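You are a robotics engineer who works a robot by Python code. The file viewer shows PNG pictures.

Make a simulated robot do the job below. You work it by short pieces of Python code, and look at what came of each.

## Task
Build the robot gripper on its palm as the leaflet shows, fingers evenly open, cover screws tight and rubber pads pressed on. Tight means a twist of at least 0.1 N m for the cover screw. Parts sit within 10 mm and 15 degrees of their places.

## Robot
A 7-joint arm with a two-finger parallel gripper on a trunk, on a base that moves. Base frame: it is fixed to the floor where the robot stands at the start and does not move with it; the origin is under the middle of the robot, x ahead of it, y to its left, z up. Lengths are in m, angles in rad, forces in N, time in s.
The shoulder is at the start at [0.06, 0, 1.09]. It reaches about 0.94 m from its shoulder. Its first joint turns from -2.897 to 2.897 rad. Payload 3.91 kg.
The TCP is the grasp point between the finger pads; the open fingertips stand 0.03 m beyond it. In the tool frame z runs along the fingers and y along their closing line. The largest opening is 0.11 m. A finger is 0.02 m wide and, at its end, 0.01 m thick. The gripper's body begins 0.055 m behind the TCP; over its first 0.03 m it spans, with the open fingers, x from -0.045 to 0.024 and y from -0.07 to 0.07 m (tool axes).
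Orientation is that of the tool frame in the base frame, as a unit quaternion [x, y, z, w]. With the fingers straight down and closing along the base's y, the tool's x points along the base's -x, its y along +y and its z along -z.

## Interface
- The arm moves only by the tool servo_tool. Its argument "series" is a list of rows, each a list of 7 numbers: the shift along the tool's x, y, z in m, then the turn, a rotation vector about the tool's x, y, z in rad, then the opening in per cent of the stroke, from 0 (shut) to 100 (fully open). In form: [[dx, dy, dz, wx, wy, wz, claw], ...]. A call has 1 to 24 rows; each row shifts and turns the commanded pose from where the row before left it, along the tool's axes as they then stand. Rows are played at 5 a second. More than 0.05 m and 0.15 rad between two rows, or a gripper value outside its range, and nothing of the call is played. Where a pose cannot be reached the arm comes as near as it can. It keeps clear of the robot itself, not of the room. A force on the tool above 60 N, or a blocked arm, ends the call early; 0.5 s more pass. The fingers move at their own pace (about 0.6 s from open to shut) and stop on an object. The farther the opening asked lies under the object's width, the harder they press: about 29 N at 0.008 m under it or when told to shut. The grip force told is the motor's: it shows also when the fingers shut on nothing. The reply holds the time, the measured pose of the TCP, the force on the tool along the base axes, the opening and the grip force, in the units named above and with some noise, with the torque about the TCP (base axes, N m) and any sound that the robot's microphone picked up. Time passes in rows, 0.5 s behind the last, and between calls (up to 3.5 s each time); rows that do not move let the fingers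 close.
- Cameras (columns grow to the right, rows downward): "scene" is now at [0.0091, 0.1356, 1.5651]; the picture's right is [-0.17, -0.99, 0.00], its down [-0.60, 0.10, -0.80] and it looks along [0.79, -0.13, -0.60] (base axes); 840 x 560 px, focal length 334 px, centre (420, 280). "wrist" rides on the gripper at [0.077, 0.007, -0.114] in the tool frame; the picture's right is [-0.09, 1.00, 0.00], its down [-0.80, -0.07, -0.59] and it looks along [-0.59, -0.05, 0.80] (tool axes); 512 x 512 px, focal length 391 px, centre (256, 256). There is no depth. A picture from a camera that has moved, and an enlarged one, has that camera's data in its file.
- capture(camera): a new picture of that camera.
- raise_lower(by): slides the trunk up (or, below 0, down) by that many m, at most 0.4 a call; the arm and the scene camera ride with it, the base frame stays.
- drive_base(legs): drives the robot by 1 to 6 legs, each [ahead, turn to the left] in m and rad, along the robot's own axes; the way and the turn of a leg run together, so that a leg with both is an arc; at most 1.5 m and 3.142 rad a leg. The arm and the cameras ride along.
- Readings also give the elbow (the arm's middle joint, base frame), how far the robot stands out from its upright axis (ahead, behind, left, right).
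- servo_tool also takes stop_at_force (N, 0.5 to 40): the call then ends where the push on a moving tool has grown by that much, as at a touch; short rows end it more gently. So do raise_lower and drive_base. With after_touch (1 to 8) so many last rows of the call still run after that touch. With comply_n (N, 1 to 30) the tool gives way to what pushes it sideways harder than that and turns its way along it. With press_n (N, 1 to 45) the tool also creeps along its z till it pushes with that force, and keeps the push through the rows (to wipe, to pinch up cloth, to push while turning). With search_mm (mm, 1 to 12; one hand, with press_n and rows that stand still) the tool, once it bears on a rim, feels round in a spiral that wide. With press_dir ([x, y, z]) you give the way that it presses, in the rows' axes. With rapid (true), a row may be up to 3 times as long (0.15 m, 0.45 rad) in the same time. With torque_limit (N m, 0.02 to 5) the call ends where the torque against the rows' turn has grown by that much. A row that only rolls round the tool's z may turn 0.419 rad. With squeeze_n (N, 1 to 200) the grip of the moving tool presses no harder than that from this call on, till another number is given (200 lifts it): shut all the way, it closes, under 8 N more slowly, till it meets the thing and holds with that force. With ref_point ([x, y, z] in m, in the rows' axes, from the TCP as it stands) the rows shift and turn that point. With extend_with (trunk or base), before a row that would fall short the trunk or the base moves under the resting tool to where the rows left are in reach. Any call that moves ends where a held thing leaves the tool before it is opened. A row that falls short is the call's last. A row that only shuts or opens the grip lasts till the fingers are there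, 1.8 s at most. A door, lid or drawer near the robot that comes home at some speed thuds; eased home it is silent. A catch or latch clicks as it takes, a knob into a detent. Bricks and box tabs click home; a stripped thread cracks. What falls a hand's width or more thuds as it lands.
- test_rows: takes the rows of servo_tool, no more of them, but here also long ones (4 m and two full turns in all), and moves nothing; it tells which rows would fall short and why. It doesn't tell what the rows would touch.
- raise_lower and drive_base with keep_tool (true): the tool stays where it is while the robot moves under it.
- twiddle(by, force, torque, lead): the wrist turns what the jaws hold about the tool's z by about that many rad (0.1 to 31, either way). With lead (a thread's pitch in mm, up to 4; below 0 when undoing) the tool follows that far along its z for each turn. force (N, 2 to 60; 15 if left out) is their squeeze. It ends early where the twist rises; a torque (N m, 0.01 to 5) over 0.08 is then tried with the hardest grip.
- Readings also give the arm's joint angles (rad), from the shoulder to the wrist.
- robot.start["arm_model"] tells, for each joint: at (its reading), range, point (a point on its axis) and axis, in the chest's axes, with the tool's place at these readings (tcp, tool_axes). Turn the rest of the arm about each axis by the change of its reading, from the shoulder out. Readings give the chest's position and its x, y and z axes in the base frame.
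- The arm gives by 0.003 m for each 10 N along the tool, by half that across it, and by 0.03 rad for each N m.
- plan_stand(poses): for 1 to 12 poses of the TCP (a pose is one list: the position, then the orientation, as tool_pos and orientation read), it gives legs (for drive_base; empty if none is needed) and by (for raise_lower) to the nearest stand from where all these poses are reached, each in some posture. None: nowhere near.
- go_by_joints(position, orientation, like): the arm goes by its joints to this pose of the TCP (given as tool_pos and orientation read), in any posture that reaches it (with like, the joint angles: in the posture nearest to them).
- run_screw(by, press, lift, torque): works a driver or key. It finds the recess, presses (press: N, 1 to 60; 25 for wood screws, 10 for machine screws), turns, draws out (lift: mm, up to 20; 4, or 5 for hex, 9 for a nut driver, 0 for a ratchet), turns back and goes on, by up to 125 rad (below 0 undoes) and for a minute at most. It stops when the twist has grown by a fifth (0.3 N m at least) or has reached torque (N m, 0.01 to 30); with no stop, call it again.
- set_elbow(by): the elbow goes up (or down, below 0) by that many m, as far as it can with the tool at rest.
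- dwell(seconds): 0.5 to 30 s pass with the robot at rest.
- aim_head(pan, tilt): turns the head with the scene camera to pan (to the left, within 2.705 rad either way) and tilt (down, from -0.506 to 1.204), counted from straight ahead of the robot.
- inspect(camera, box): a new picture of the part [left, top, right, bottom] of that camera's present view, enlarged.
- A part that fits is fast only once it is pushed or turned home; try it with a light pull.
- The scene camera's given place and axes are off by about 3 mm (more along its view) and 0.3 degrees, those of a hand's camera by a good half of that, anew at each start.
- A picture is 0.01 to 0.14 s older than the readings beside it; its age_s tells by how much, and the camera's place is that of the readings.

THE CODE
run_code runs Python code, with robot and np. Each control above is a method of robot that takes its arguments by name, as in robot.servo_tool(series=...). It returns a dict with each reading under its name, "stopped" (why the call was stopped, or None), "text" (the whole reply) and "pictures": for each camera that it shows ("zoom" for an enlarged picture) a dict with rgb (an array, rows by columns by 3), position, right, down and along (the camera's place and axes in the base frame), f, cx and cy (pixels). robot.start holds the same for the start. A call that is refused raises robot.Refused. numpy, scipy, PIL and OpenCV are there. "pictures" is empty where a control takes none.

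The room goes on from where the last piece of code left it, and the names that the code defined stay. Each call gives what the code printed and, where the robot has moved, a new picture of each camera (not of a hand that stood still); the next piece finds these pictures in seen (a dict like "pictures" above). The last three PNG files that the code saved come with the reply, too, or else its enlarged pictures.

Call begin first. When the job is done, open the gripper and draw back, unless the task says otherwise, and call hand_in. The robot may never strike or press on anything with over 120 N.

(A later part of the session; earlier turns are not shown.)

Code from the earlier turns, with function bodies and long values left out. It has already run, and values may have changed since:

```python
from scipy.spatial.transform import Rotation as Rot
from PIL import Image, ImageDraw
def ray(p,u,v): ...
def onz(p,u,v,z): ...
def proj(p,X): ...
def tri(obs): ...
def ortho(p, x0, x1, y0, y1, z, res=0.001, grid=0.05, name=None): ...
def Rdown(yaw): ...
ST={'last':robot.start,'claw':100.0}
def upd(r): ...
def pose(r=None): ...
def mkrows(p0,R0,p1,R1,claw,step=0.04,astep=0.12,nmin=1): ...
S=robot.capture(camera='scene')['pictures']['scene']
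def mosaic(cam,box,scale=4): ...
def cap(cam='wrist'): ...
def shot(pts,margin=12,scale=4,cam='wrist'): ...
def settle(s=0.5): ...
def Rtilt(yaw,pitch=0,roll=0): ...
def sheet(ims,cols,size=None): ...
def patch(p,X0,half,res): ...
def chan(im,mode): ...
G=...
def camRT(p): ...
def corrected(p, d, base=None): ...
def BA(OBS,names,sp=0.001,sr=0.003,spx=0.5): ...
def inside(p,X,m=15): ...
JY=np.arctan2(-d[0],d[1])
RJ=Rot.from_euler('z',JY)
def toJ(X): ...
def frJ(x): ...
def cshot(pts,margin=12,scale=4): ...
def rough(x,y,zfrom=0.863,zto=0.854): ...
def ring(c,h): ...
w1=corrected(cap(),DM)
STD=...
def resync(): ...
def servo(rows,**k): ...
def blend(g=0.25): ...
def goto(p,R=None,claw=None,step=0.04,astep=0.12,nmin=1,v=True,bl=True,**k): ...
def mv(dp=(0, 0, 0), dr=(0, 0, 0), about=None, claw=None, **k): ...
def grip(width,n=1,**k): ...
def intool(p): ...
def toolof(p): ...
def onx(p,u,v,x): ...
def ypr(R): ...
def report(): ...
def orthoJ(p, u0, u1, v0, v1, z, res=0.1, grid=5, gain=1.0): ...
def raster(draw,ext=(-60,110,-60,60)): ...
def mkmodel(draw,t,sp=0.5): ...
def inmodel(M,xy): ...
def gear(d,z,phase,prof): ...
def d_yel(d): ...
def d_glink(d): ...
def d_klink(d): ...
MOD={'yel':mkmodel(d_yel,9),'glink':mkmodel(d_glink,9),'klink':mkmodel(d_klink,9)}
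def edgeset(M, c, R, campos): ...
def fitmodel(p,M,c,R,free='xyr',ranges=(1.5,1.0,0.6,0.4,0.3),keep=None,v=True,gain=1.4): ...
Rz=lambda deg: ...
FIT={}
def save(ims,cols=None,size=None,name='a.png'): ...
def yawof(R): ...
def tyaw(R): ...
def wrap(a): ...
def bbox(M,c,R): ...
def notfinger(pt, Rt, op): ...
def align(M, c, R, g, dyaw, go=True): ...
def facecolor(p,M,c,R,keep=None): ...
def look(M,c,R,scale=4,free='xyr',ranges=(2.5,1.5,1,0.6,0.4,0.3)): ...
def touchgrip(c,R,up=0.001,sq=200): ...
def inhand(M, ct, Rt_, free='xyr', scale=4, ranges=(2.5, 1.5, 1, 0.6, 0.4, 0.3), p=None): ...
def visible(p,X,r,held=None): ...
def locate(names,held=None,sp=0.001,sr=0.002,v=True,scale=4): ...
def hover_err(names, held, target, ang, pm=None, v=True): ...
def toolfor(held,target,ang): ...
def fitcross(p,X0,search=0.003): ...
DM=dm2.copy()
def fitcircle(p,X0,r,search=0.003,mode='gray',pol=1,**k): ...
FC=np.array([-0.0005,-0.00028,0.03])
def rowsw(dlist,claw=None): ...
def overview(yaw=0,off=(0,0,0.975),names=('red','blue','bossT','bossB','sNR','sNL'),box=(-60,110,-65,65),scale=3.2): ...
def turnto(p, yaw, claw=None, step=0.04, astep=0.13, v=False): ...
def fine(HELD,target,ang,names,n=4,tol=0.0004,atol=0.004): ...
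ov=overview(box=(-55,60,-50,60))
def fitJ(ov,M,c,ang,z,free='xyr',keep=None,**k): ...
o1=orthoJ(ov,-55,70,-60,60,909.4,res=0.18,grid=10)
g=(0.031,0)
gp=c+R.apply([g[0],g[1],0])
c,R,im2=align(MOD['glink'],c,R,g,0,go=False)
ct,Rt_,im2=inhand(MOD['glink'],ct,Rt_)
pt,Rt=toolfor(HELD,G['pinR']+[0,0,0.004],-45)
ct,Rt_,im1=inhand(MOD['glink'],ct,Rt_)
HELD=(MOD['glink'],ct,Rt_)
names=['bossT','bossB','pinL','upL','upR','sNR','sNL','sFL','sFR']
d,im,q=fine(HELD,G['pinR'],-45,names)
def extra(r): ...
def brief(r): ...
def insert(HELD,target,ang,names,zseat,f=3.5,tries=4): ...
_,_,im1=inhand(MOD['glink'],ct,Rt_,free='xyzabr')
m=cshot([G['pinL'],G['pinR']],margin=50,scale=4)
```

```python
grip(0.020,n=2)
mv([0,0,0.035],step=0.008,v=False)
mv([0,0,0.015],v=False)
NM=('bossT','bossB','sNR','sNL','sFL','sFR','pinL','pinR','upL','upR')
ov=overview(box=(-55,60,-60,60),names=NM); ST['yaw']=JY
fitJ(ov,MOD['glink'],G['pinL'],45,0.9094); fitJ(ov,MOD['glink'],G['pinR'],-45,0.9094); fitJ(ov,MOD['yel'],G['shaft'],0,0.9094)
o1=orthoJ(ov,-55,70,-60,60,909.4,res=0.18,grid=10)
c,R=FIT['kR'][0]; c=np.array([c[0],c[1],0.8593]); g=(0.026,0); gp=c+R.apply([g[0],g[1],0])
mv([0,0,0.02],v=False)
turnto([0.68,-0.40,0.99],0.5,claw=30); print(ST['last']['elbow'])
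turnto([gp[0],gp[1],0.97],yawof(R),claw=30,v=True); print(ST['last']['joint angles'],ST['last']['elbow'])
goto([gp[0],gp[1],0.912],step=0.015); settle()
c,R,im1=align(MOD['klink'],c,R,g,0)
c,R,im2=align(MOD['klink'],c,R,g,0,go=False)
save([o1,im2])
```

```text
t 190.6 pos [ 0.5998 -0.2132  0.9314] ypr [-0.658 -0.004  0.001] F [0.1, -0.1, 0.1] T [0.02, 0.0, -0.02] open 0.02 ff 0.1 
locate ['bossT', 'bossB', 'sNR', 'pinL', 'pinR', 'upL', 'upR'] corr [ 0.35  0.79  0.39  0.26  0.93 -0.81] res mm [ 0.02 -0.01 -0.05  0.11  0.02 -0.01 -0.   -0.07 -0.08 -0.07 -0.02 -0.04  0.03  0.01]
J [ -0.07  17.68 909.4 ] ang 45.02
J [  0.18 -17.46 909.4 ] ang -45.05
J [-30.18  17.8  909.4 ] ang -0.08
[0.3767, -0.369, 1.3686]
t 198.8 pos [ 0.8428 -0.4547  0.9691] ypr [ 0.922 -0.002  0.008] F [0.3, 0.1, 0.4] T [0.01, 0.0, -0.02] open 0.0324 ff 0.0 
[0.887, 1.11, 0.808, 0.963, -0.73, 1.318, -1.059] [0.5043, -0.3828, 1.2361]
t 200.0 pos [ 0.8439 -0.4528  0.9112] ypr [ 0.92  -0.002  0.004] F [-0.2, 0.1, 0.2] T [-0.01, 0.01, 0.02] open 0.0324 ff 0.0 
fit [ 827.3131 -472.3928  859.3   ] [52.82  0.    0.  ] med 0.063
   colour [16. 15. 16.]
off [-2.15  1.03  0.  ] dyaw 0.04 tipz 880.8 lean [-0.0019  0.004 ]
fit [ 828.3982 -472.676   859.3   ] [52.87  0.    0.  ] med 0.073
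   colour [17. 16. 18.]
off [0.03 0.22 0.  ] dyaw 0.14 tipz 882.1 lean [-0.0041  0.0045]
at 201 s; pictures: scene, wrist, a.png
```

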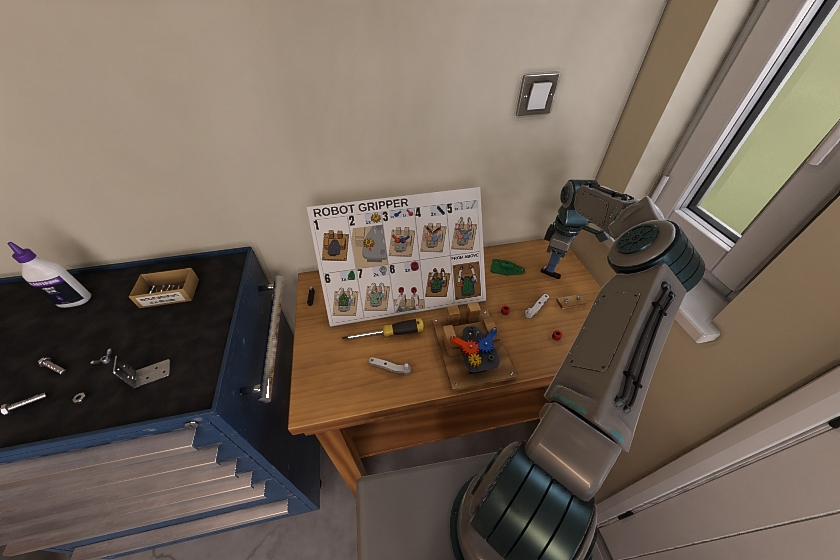

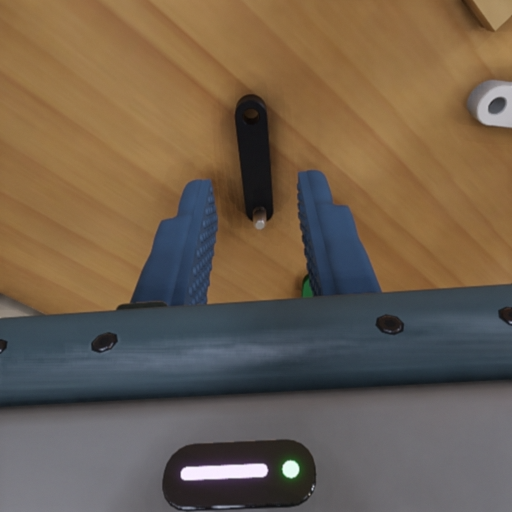

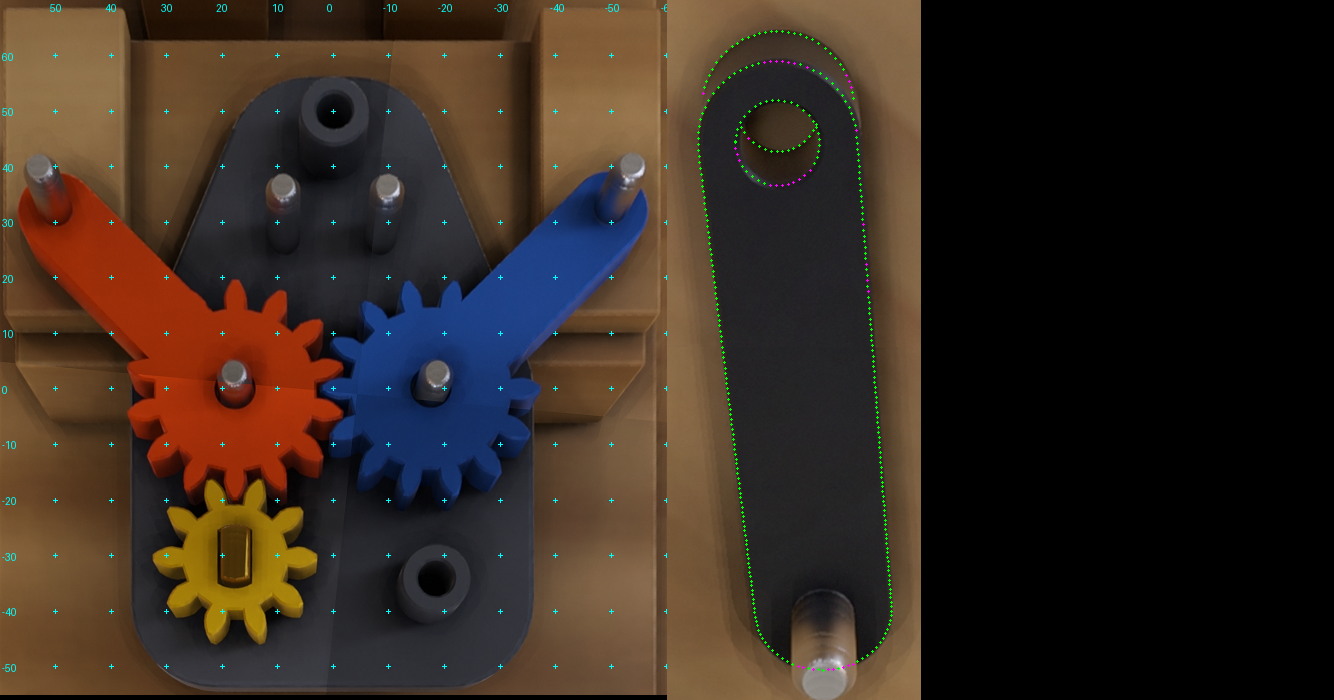

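```python
touchgrip(c,R)
Rt_=Rdown(0).inv(); ct=np.array([FC[0]+0.026,FC[1],0.0210])
mv([0,0,0.03],step=0.01,v=False)
ct,Rt_,im2=inhand(MOD['klink'],ct,Rt_); _=inhand(MOD['klink'],ct,Rt_,free='xyzr')
HELD=(MOD['klink'],ct,Rt_)
G['upL']=frJ([0.0322,0.00908,0.9164]);G['upR']=frJ([0.0322,-0.00908,0.9164])
pt,Rt=toolfor(HELD,G['upL']+[0,0,0.004],45)
mv([0,0,0.08],v=False)
turnto([0.66,-0.36,1.0],tyaw(Rt))
turnto(pt*[1,1,0]+[0,0,0.995],tyaw(Rt),v=True); print(ST['last']['joint angles'],ST['last']['elbow'])
goto(pt,Rt,step=0.012); settle()
_,_,im1=inhand(MOD['klink'],ct,Rt_)
names=['bossT','bossB','pinL','pinR','upR','sNR','sNL','sFL','sFR']
d,im,q=fine(HELD,G['upL'],45,names)
save([im2,im1,im],3)
```

```text
>> ['stopped in row 6: the force on the tool chang']
t 204.1 pos [ 0.8405 -0.4534  0.8797] ypr [ 0.92  -0.002  0.004] F [-0.6, -0.1, 0.6] T [-0.01, 0.0, -0.01] open 0.0324 ff 0.2 STOP
t 206.3 pos [ 0.8425 -0.4523  0.8797] ypr [ 0.92  -0.001  0.006] F [-0.1, -0.4, 0.1] T [-0.02, -0.01, -0.02] open 0.0133 ff 5.3 
t 206.9 pos [ 0.8415 -0.4532  0.8792] ypr [ 0.922 -0.001  0.002] F [-0.2, 0.4, 0.3] T [0.04, -0.02, -0.02] open 0.0125 ff 29.2 
in hand [25.48 -0.37 21.  ] [0.16 0.   0.  ] colour [13. 13. 16.]
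in hand [25.94 -0.26 19.79] [0.29 0.   0.  ] colour [13. 13. 16.]
t 212.0 pos [ 0.6204 -0.1424  0.9944] ypr [ 0.911  0.002 -0.004] F [0.9, 0.1, 0.3] T [0.0, 0.01, 0.03] open 0.0125 ff 28.6 
[0.942, 0.435, 1.031, 2.21, -0.548, 0.777, -0.365] [0.3818, -0.2639, 1.4276]
t 213.4 pos [ 0.6219 -0.1446  0.9515] ypr [ 0.911  0.002 -0.004] F [-0.9, -0.1, 0.4] T [0.0, 0.01, 0.01] open 0.0125 ff 29.6 
in hand [25.33 -0.09 21.  ] [-0.13  0.    0.  ] colour [28. 28. 32.]
locate ['bossT', 'pinL', 'upR', 'sNL', 'sFR'] corr [ 0.4   0.75  0.95 -0.36 -1.53  0.3 ] res mm [-0.02 -0.08  0.04 -0.02  0.1   0.32 -0.02  0.01  0.01  0.03]
part bottom J [ 33.09   9.86 920.11] yaw J 44.80 err J [-0.89 -0.78] lean [ 0.17 -0.29]
part bottom J [ 33.19   8.64 920.03] yaw J 45.30 err J [-0.99  0.44] lean [ 0.13 -0.27]
part bottom J [ 31.74   9.14 918.85] yaw J 44.81 err J [ 0.46 -0.06] lean [ 0.12 -0.29]
part bottom J [ 32.17   9.12 919.24] yaw J 45.29 err J [ 0.03 -0.04] lean [ 0.17 -0.24]
at 216 s; pictures: scene, wrist, a.png
```

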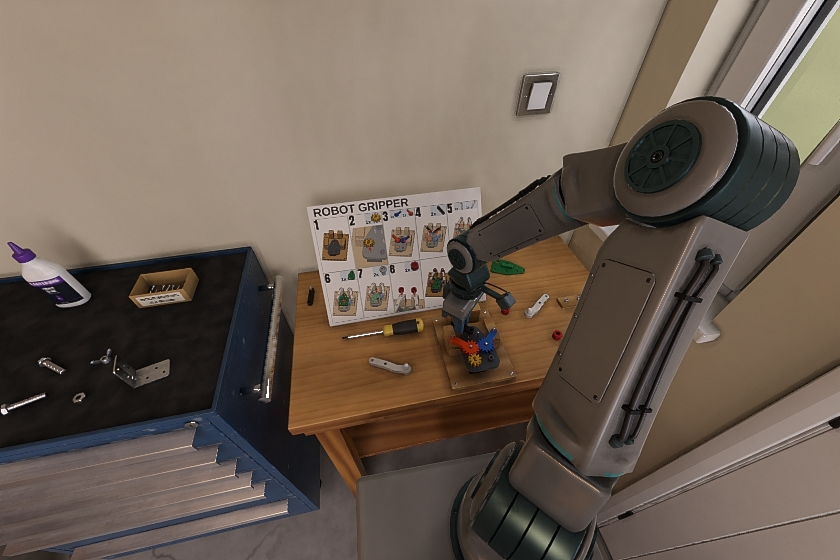

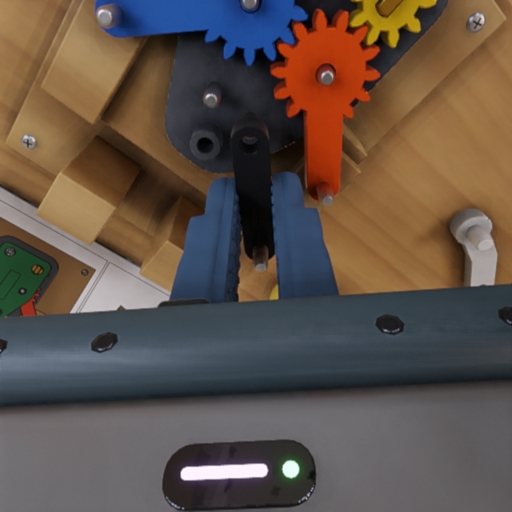

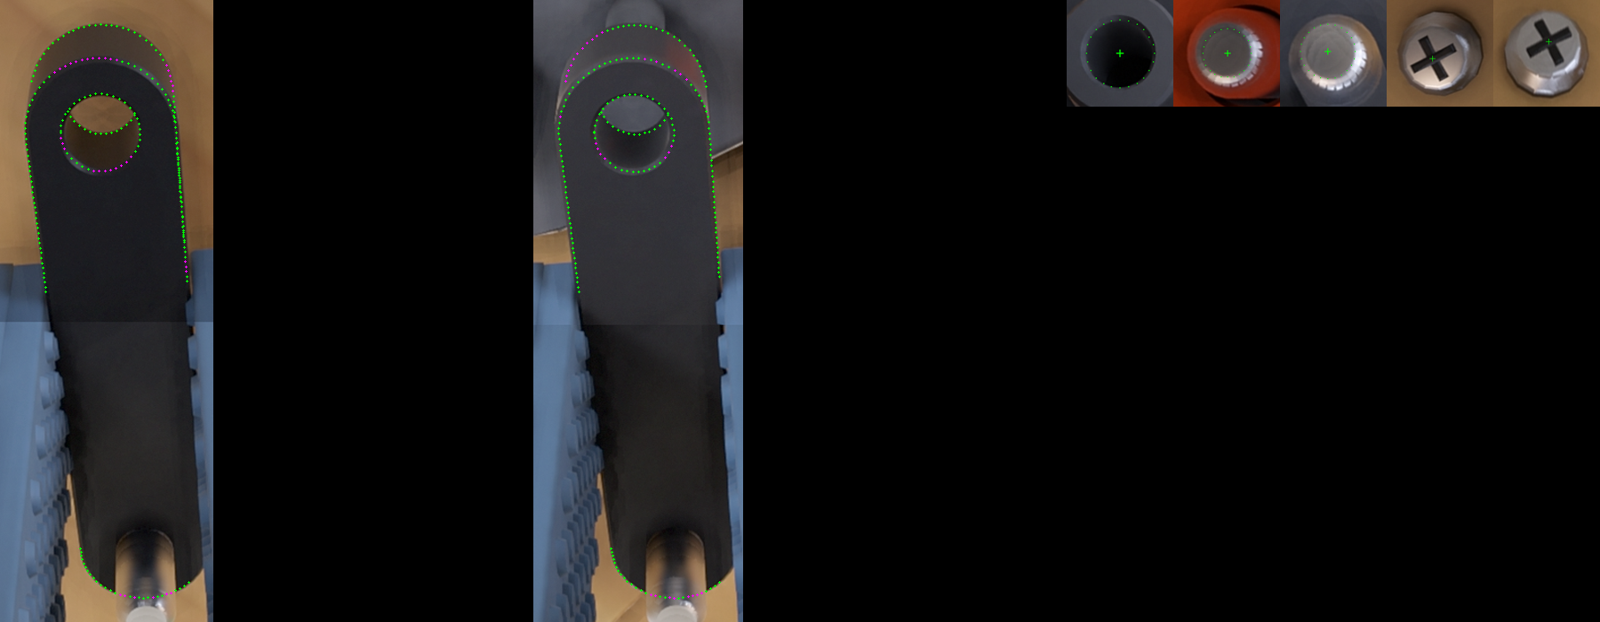

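```python
ok=insert(HELD,G['upL'],45,names,0.9)
m=cshot([G['upL'],G['red']],margin=50,scale=4)
save([m['rgb']],size=700)
```

```text
>> ['stopped in row 22: the force on the tool chan']
t 220.4 pos [ 0.6213 -0.1459  0.9302] ypr [ 0.92   0.004 -0.003] F [0.6, -0.7, 1.5] T [0.0, 0.0, 0.0] open 0.0125 ff 28.7 STOP
part bottom J [ 32.33   9.21 899.48] yaw J 45.39 err J [-0.13 -0.13] lean [ 0.01 -0.2 ]
seated
at 220 s; pictures: scene, wrist, a.png
```

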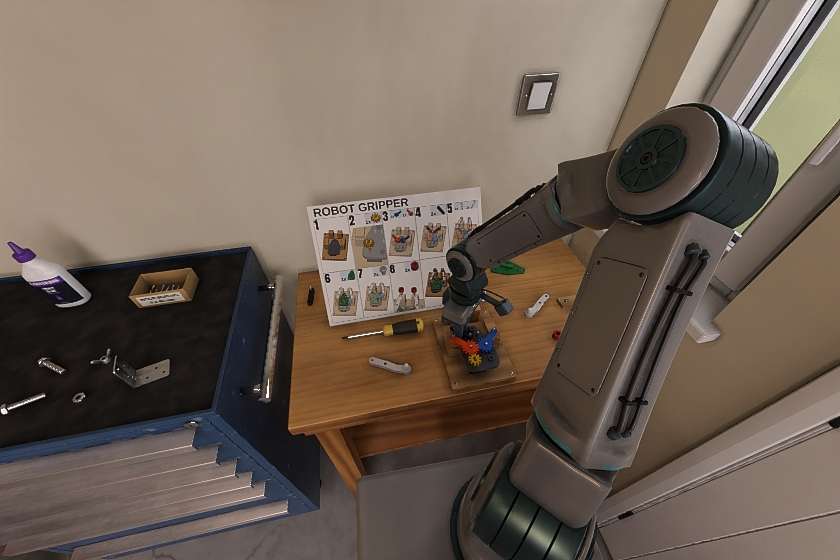

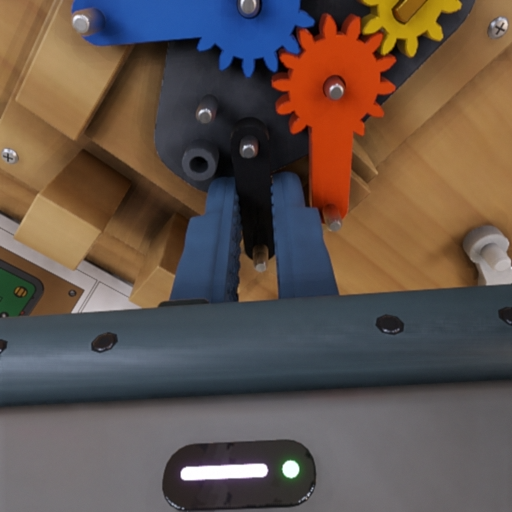

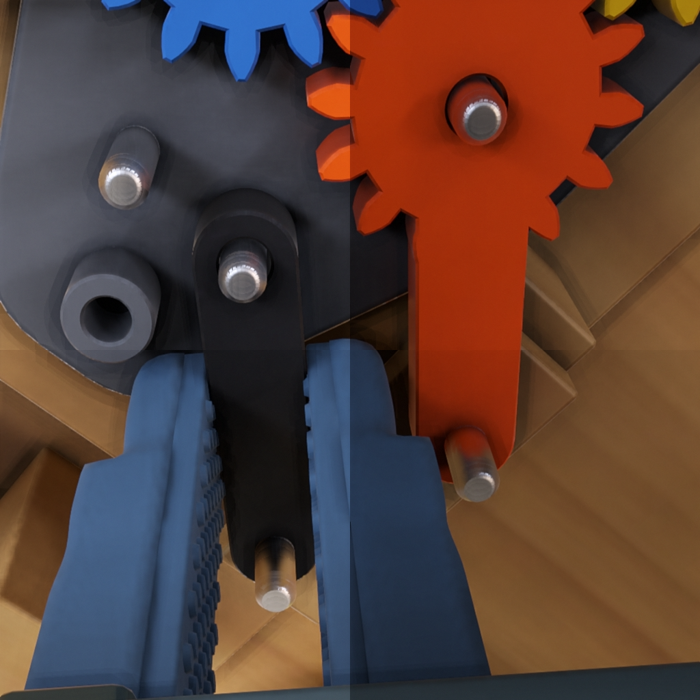

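```python
grip(0.0172,n=2)
mv([0,0,0.035],step=0.006,v=False)
mv([0,0,0.015],v=False)
ov=overview(off=(0.015,0,0.98),box=(-30,80,-60,60),names=NM); ST['yaw']=JY
fitJ(ov,MOD['glink'],G['pinL'],45,0.9094); fitJ(ov,MOD['glink'],G['pinR'],-45,0.9094); fitJ(ov,MOD['klink'],G['upL'],45,0.9094)
o1=orthoJ(ov,-45,80,-60,60,909.4,res=0.18,grid=10)
mv([0,0,0.02],v=False)
turnto([0.60,0.21,0.97],0.03,claw=25,v=True); settle(); print(ST['last']['joint angles'],ST['last']['elbow'])
pt,Rt=pose()
sp=cap('scene'); uv=proj(sp,pt+[0,0,0.08]); 
hs=mosaic('scene',[uv[0]-60,uv[1]-70,uv[0]+60,uv[1]+60],4); hsp=(pt,Rt)
im=Image.fromarray(hs['rgb']); dr=ImageDraw.Draw(im)
def line(p,dr,a,b,col): 
    u=proj(p,a);v=proj(p,b); dr.line([tuple(u),tuple(v)],fill=col)
for z_ in (-0.055,-0.085,-0.13):
    cs=[pt+Rt.apply([x,y,z_]) for x,y in [(0.024,0.05),(0.024,-0.05),(-0.045,-0.05),(-0.045,0.05)]]
    for i in range(4): line(hs,dr,cs[i],cs[(i+1)%4],(0,255,0))
line(hs,dr,pt+Rt.apply([0,0,0.03]),pt+Rt.apply([0,0,-0.2]),(255,255,0))
o1.save('b.png'); im.save('a.png')
```

```text
t 221.1 pos [ 0.6192 -0.1465  0.9304] ypr [ 0.92   0.004 -0.003] F [-0.1, 0.4, 0.4] T [0.01, -0.02, 0.01] open 0.0174 ff 0.1 
locate ['bossT', 'bossB', 'sFL', 'sFR', 'pinL', 'pinR', 'upL', 'upR'] corr [-0.18 -1.    0.07  0.76  0.39 -0.25] res mm [ 0.02 -0.02 -0.03  0.15 -0.02  0.    0.01  0.01 -0.03 -0.05 -0.05 -0.04  0.07 -0.05  0.02 -0.04]
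J [ -0.11  17.75 909.4 ] ang 50.42
J [  0.39 -17.81 909.4 ] ang -47.12
J [ 32.22   8.84 909.4 ] ang 45.81
t 228.6 pos [0.5988 0.2126 0.9716] ypr [0.03  0.002 0.002] F [0.5, 0.0, -0.1] T [0.01, 0.0, 0.02] open 0.0278 ff 0.1 
[-0.168, 0.674, 0.728, 1.785, -0.553, 0.899, 1.199] [0.4803, -0.0603, 1.3686]
at 229 s; pictures: scene, wrist, b.png, a.png
```

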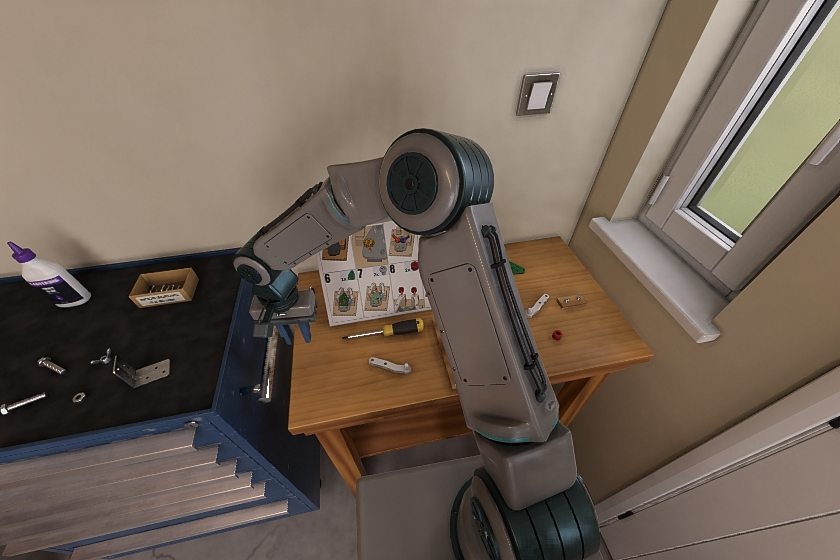

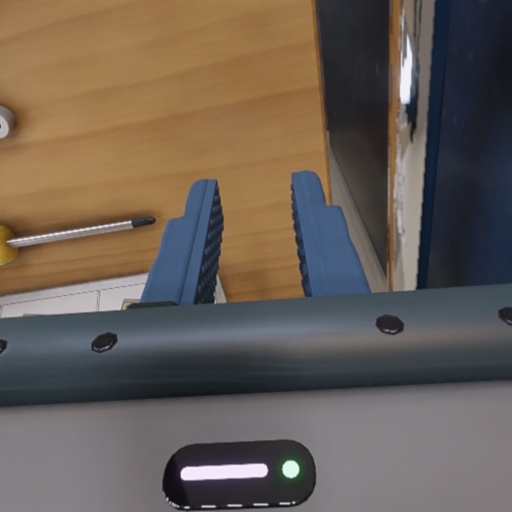

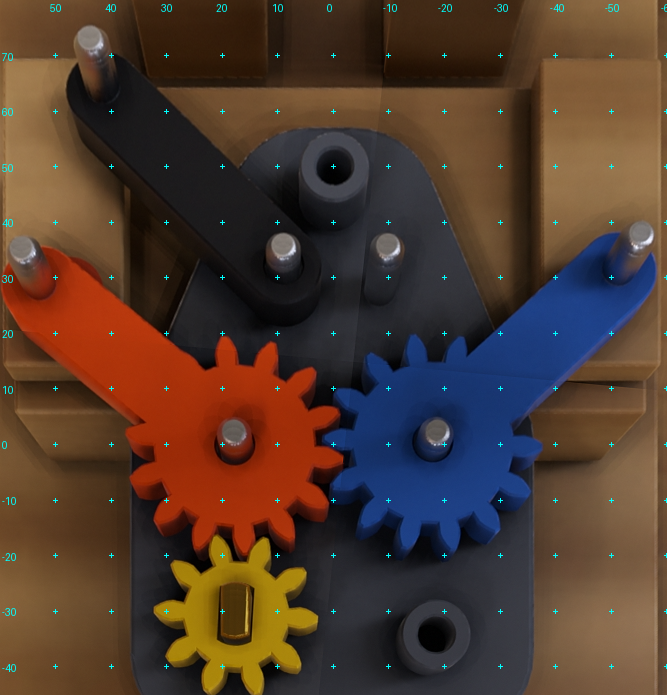

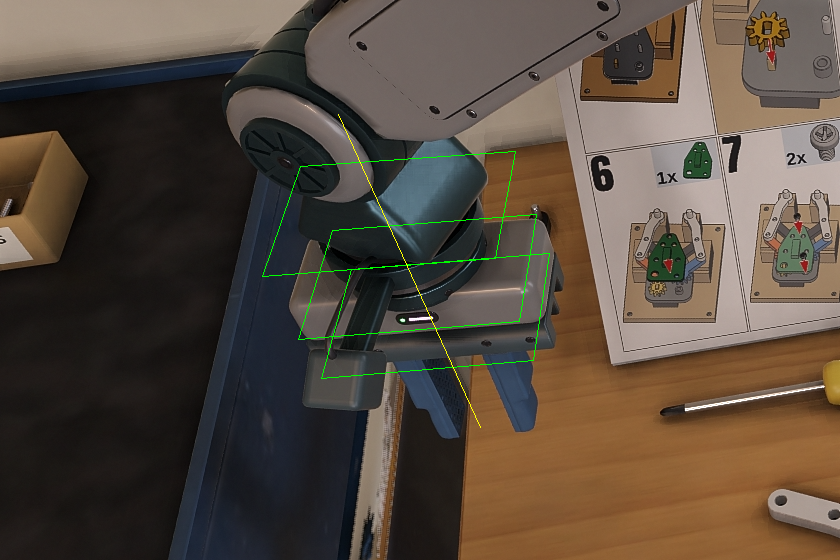

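```python
def plane(p,a,b):
    o,d1=ray(p,*a);_,d2=ray(p,*b);n=np.cross(d1,d2);n/=np.linalg.norm(n);return n,n@o
def line_at(pl,axis,val):
    A=np.array([n for n,_ in pl]+[np.eye(3)[axis]*10]);b=np.array([d for _,d in pl]+[val*10]);return np.linalg.lstsq(A,b,rcond=None)[0]
wn=corrected(cap(),DM)
ph_=[plane(w1,(378,0),(358,280)),plane(S,(281,279),(266,398)),plane(wn,(413,0),(402,288))]
for x in (0.6,0.75,0.85): print('handle',line_at(ph_,0,x))
pl=[plane(w1,(174,98),(163,305)),plane(hs,(612,364),(556,70))]
for z_ in (0.86,0.935,0.98,1.05,1.12): print('leaflet edge',line_at(pl,2,z_))
cab=[plane(w1,(405,0),(372,285)),plane(S,(250,247),(218,411))]
kc,kR_=FIT['kL'][0]
def Rlean(yaw,roll): return Rot.from_euler('z',yaw)*Rot.from_euler('x',-roll)*Rot.from_quat([0,1,0,0])
Rl=Rlean(yawof(kR_),np.radians(8)); print(Rl.apply([0,0,-1]))
tip=kc*[1,1,0]+kR_.apply([0.004,0,0])+[0,0,0.854]; ptl=tip-Rl.apply(FC)
print(robot.test_rows(series=mkrows(*ST['cmd'],ptl,Rl,25,step=0.1))['text'])
for n_,v_ in [('hous R low',[-0.045,-0.057,-0.055]),('hous R low front',[0.024,-0.057,-0.055]),('hous L low',[0,0.057,-0.055]),('hous L top',[0,0.057,-0.1]),('wrist',[0,0,-0.205])]: print(n_,ptl+Rl.apply(v_))
```

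```text
handle [0.6    0.289  0.8789]
handle [0.75   0.3195 0.8461]
handle [0.85   0.3398 0.8243]
leaflet edge [0.7139 0.1725 0.86  ]
leaflet edge [0.7583 0.1782 0.935 ]
leaflet edge [0.7849 0.1815 0.98  ]
leaflet edge [0.8263 0.1868 1.05  ]
leaflet edge [0.8678 0.1921 1.12  ]
[-0.0045  0.1391  0.9903]
every row is in reach
hous R low [0.8303 0.1935 0.9461]
hous R low front [0.7614 0.1913 0.9461]
hous L low [0.7817 0.3049 0.9302]
hous L top [0.7815 0.3112 0.9748]
wrist [0.7829 0.2693 1.0867]
at 229 s; pictures: scene, wrist
```

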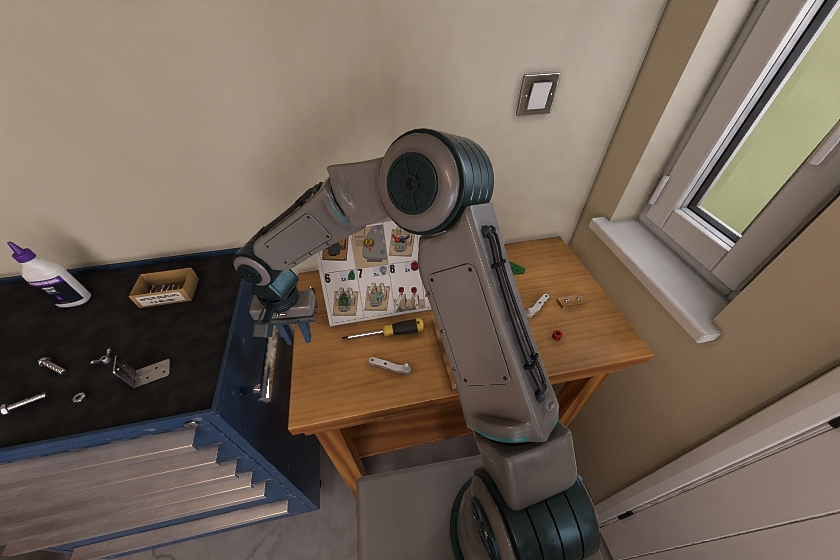

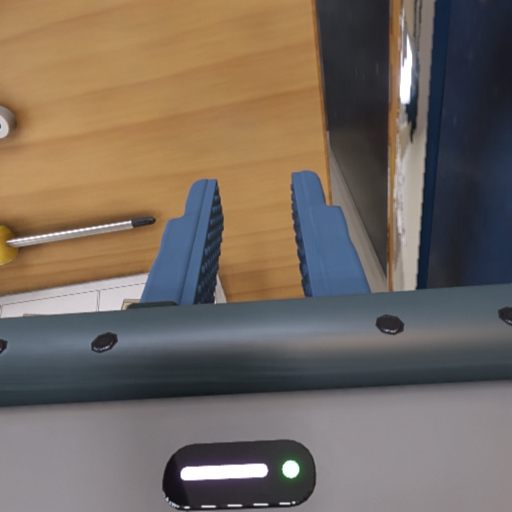

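```python
goto([0.66,ptl[1]+0.004,ptl[2]+0.016],Rl,claw=25,step=0.02); 
r=goto([0.72,ptl[1]+0.004,ptl[2]+0.016],Rl,step=0.005,stop_at_force=4)
settle()
p,c,R,im=look(MOD['klink'],np.array([kc[0],kc[1],0.8593]),kR_)
sp=cap('scene'); pt,Rt=pose(); uv=proj(sp,pt+[0,0,0.06]); hs2=robot.inspect(camera='scene',box=[uv[0]-70,uv[1]-60,uv[0]+80,uv[1]+40])['pictures']['zoom']
save([im,hs2['rgb']]); print(ST['last']['elbow'],ST['last']['joint angles'])
```

```text
t 230.5 pos [0.6594 0.2449 0.9019] ypr [ 0.032  0.004 -0.136] F [0.3, -0.6, 0.1] T [-0.02, -0.03, -0.02] open 0.0278 ff 0.1 
t 233.4 pos [0.7201 0.2453 0.8996] ypr [ 0.032  0.004 -0.136] F [0.2, 1.0, 0.6] T [0.0, 0.02, 0.02] open 0.0278 ff 0.2 
fit [781.6044 236.2391 859.3   ] [-5.5  0.   0. ] med 0.072
   colour [23. 22. 22.]
[0.5461, 0.0058, 1.2553] [-0.328, 1.04, 0.578, 1.227, -0.653, 1.154, 1.059]
at 234 s; pictures: scene, wrist, a.png
```

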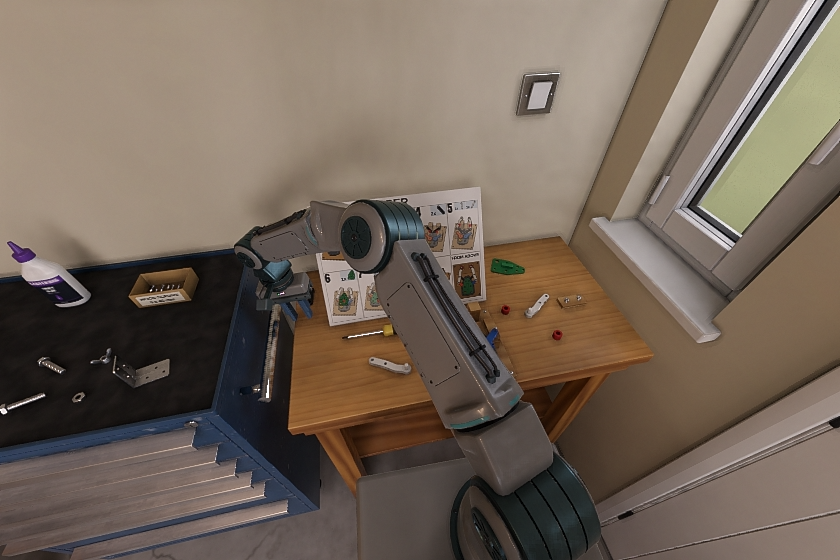

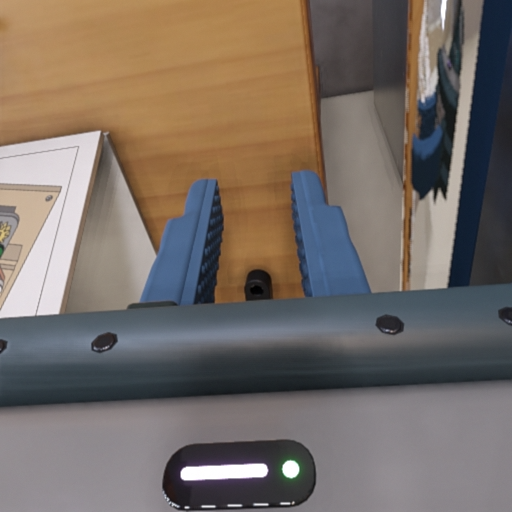

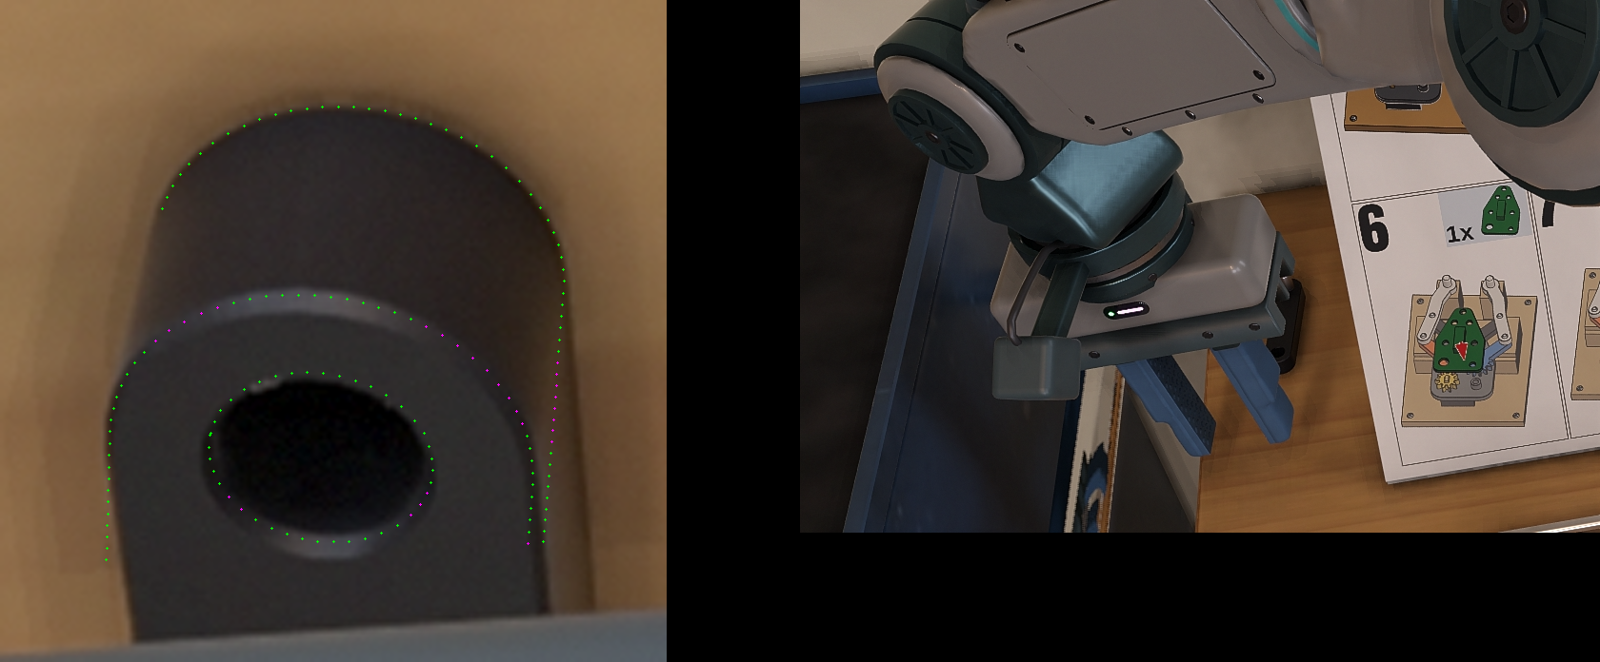

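```python
r=goto([ptl[0],ptl[1]+0.003,ptl[2]+0.014],Rl,step=0.004,stop_at_force=3)
settle()
p,c,R,im=look(MOD['klink'],np.array([kc[0],kc[1],0.8593]),kR_)
pt,Rt=toolof(p); print('tip',pt+Rt.apply(FC),'want',c+R.apply([0.004,0,0]))
sp=cap('scene'); uv=proj(sp,pt+[0,0,0.06]); hs2=robot.inspect(camera='scene',box=[uv[0]-70,uv[1]-60,uv[0]+80,uv[1]+40])['pictures']['zoom']
save([im,hs2['rgb']]); print(ST['last']['elbow'],ST['last']['joint angles'])
```

```text
t 237.5 pos [0.7834 0.2424 0.8988] ypr [ 0.032  0.004 -0.136] F [-1.0, -0.4, 0.5] T [-0.01, 0.01, 0.02] open 0.0278 ff 0.0 
fit [781.5753 236.0094 859.3   ] [1.93 0.   0.  ] med 0.099
   colour [19. 18. 18.]
tip [0.7851 0.2392 0.8697] want [0.7856 0.2361 0.8593]
[0.561, 0.019, 1.2071] [-0.346, 1.175, 0.555, 0.913, -0.644, 1.283, 0.902]
at 238 s; pictures: scene, wrist, a.png
```

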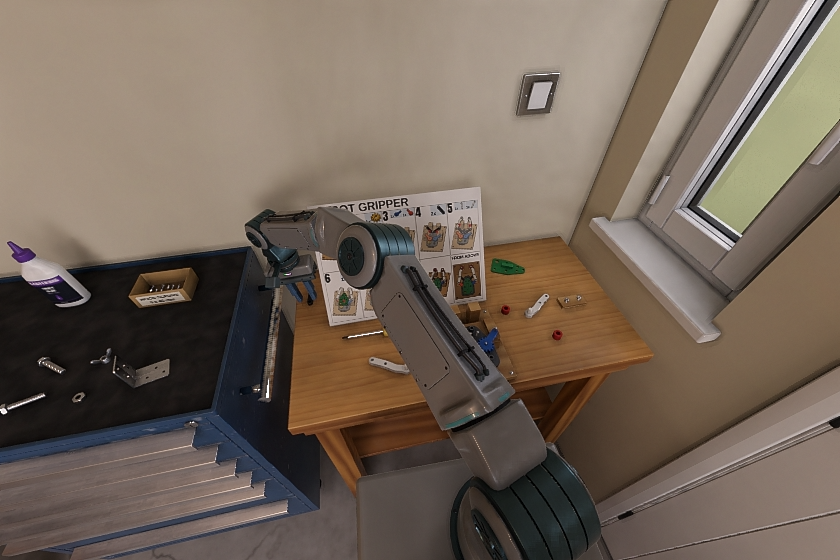

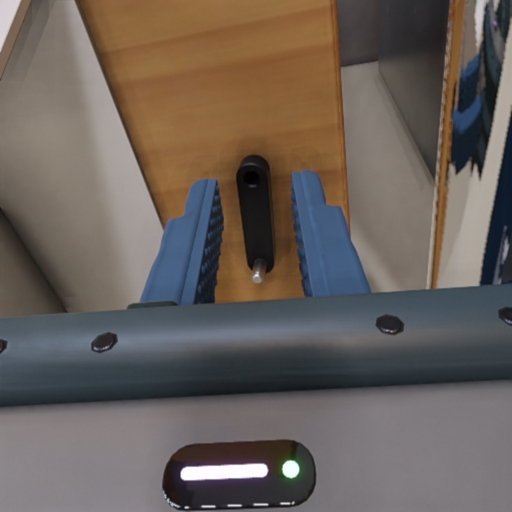

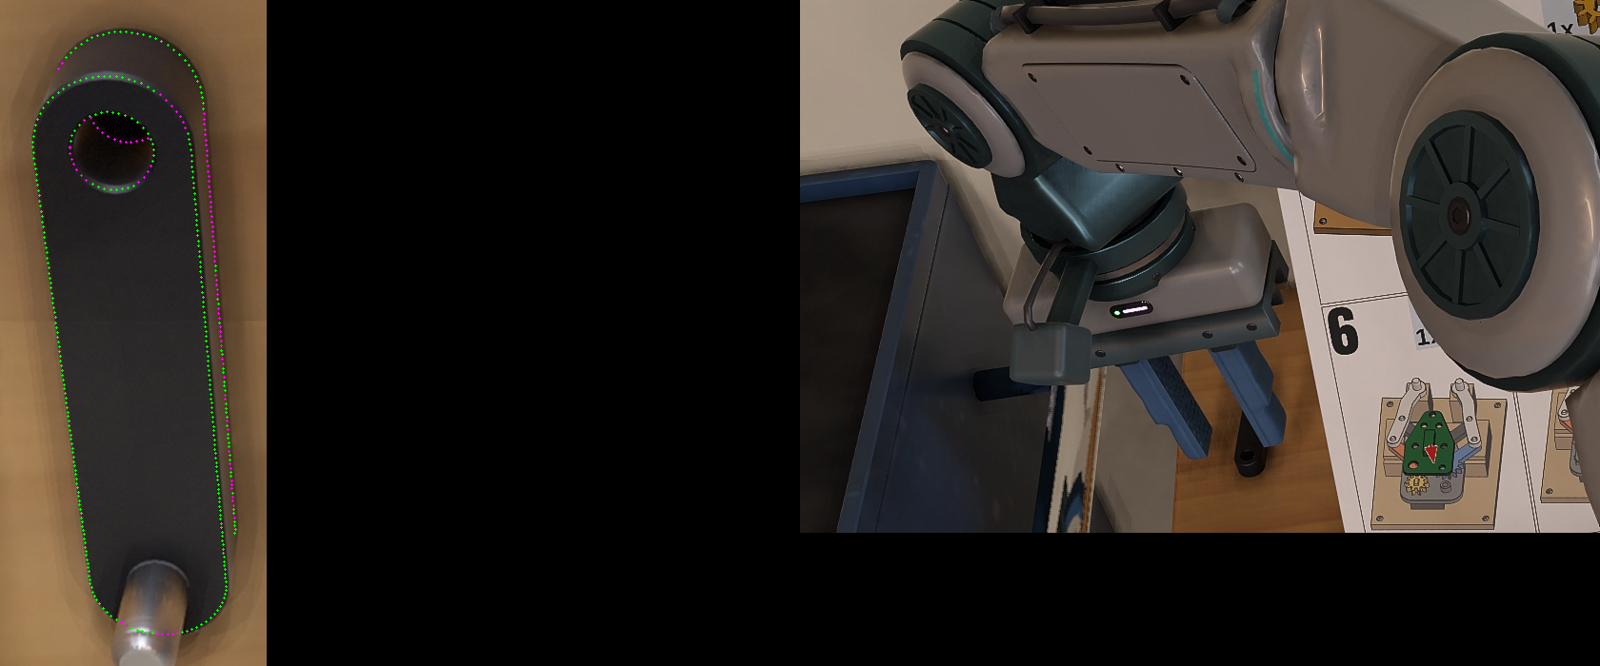

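```python
mv([0.003,-0.0028,-0.011],step=0.003,stop_at_force=3)
grip(0.021)
mv([0,0,-0.010],step=0.001,stop_at_force=2.5)
mv([0,0,0.0005],v=False)
grip(0,squeeze_n=5); grip(0,n=2,squeeze_n=200)
mv([0,0.002,0.008],step=0.002,stop_at_force=4)
Rt_=Rdown(0).inv(); ct=np.array([FC[0]+0.007,FC[1],0.0240])
a=inhand(MOD['klink'],ct,Rt_,free='xyzabr')
save([a[2]])
```

```text
t 239.3 pos [0.786  0.2412 0.8887] ypr [ 0.032  0.002 -0.136] F [-0.3, 0.1, -0.3] T [-0.01, -0.02, 0.0] open 0.0278 ff 0.1 
t 239.6 pos [0.7862 0.2414 0.8884] ypr [ 0.03   0.    -0.136] F [-0.8, 0.7, 0.5] T [-0.01, -0.02, 0.01] open 0.0205 ff 0.1 
   >> ['stopped in row 9: the force on the tool chang']
t 241.8 pos [0.7879 0.2407 0.8816] ypr [ 0.03   0.    -0.136] F [0.5, -0.3, 1.0] T [-0.02, 0.0, 0.0] open 0.0205 ff 0.0 STOP
t 243.3 pos [0.7873 0.2404 0.8831] ypr [ 0.032  0.002 -0.136] F [-0.1, 0.2, 1.6] T [-0.01, -0.01, -0.01] open 0.0134 ff 7.7 
t 244.3 pos [0.7871 0.24   0.8831] ypr [ 0.03   0.002 -0.138] F [-0.5, -0.3, 0.3] T [-0.02, 0.01, 0.0] open 0.0125 ff 26.3 
t 245.7 pos [0.7861 0.2434 0.8892] ypr [ 0.03   0.002 -0.136] F [0.6, -0.3, 0.2] T [0.01, -0.02, -0.03] open 0.0125 ff 25.9 
in hand [ 8.58 -0.06 19.71] [-0.22  2.13  1.45] colour [14. 13. 14.]
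at 246 s; pictures: scene, wrist, a.png
```

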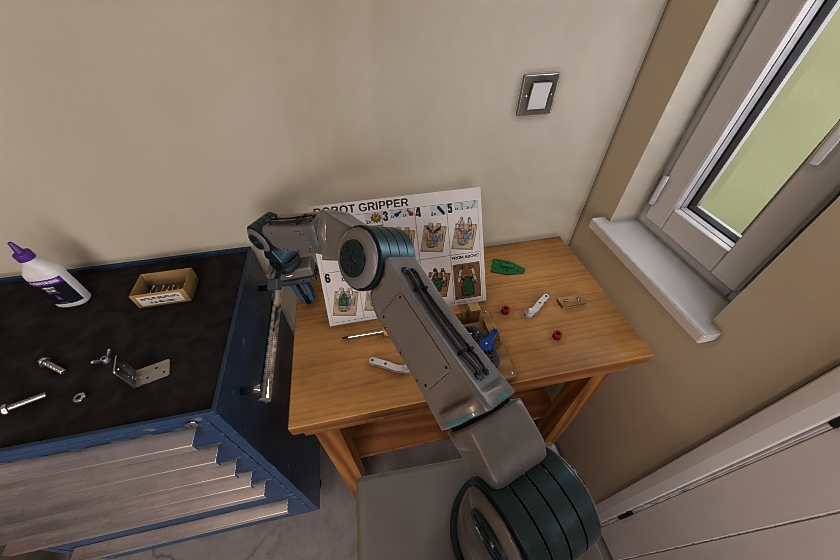

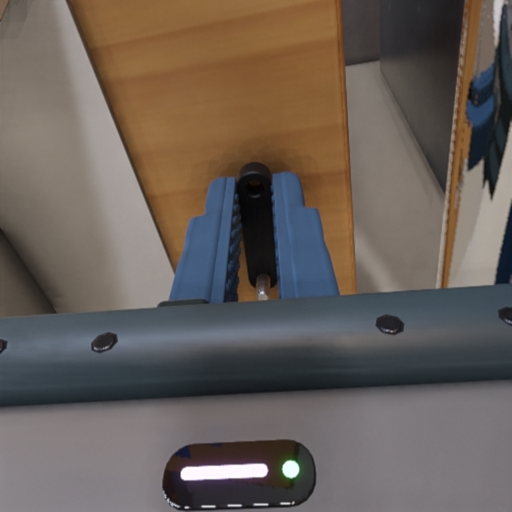

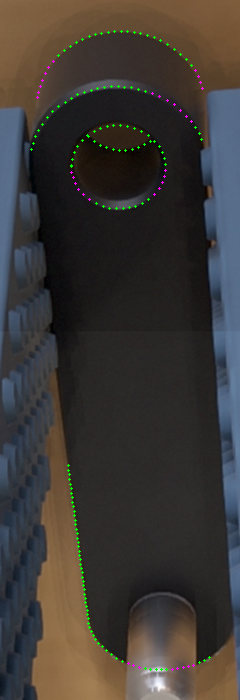

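```python
r=mv([-0.09,0,0.004],step=0.005,stop_at_force=4)
assert not r['stopped']
goto([0.60,0.17,0.90],Rdown(0.03),step=0.015); ST['yaw']=0.03
a=inhand(MOD['klink'],a[0],a[1],free='xyzabr')
mv([0,0,-0.012],step=0.004,v=False)
mv([0,0,-0.012],step=0.001,stop_at_force=2.5)
pt,Rt=pose(); c=pt+Rt.apply(a[0]); c[2]=0.8593; R=Rz(np.degrees(yawof(Rt*a[1])))
grip(0.028,n=2)
mv([0,0,0.03],step=0.008,v=False)
g=(0.027,0)
mv([0.019,0,0],v=False)
c,R,im1=align(MOD['klink'],c,R,g,0)
c,R,im2=align(MOD['klink'],c,R,g,0,go=False)
save([im1,im2])
```

```text
t 249.9 pos [0.6979 0.243  0.8943] ypr [ 0.032  0.002 -0.136] F [0.4, 0.0, 0.8] T [0.0, 0.02, -0.01] open 0.0125 ff 25.9 
t 252.2 pos [0.5991 0.1684 0.8995] ypr [0.032 0.002 0.   ] F [-0.1, -0.1, -0.9] T [0.02, 0.0, 0.02] open 0.0125 ff 26.1 
in hand [ 8.18 -0.23 20.76] [-0.02  1.49  2.05] colour [18. 16. 17.]
   >> ['stopped in row 7: the force on the tool chang']
t 254.9 pos [0.6005 0.1694 0.8837] ypr [ 0.034  0.002 -0.002] F [0.2, 0.1, 1.4] T [-0.03, 0.0, 0.01] open 0.0125 ff 25.6 STOP
t 255.8 pos [0.5997 0.1683 0.8824] ypr [ 0.034  0.004 -0.002] F [0.2, -0.6, 0.1] T [-0.01, -0.01, -0.01] open 0.028 ff 0.0 
fit [592.1715 169.7191 859.3   ] [1.94 0.   0.  ] med 0.069
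   colour [19. 18. 20.]
off [-0.69  1.51  0.  ] dyaw 0.16 tipz 882.7 lean [ 0.0035 -0.0006]
fit [591.9267 168.7959 859.3   ] [2.01 0.   0.  ] med 0.040
   colour [19. 17. 19.]
off [ 0.22 -1.03  0.  ] dyaw 0.09 tipz 882.2 lean [ 0.0026 -0.0016]
at 258 s; pictures: scene, wrist, a.png
```

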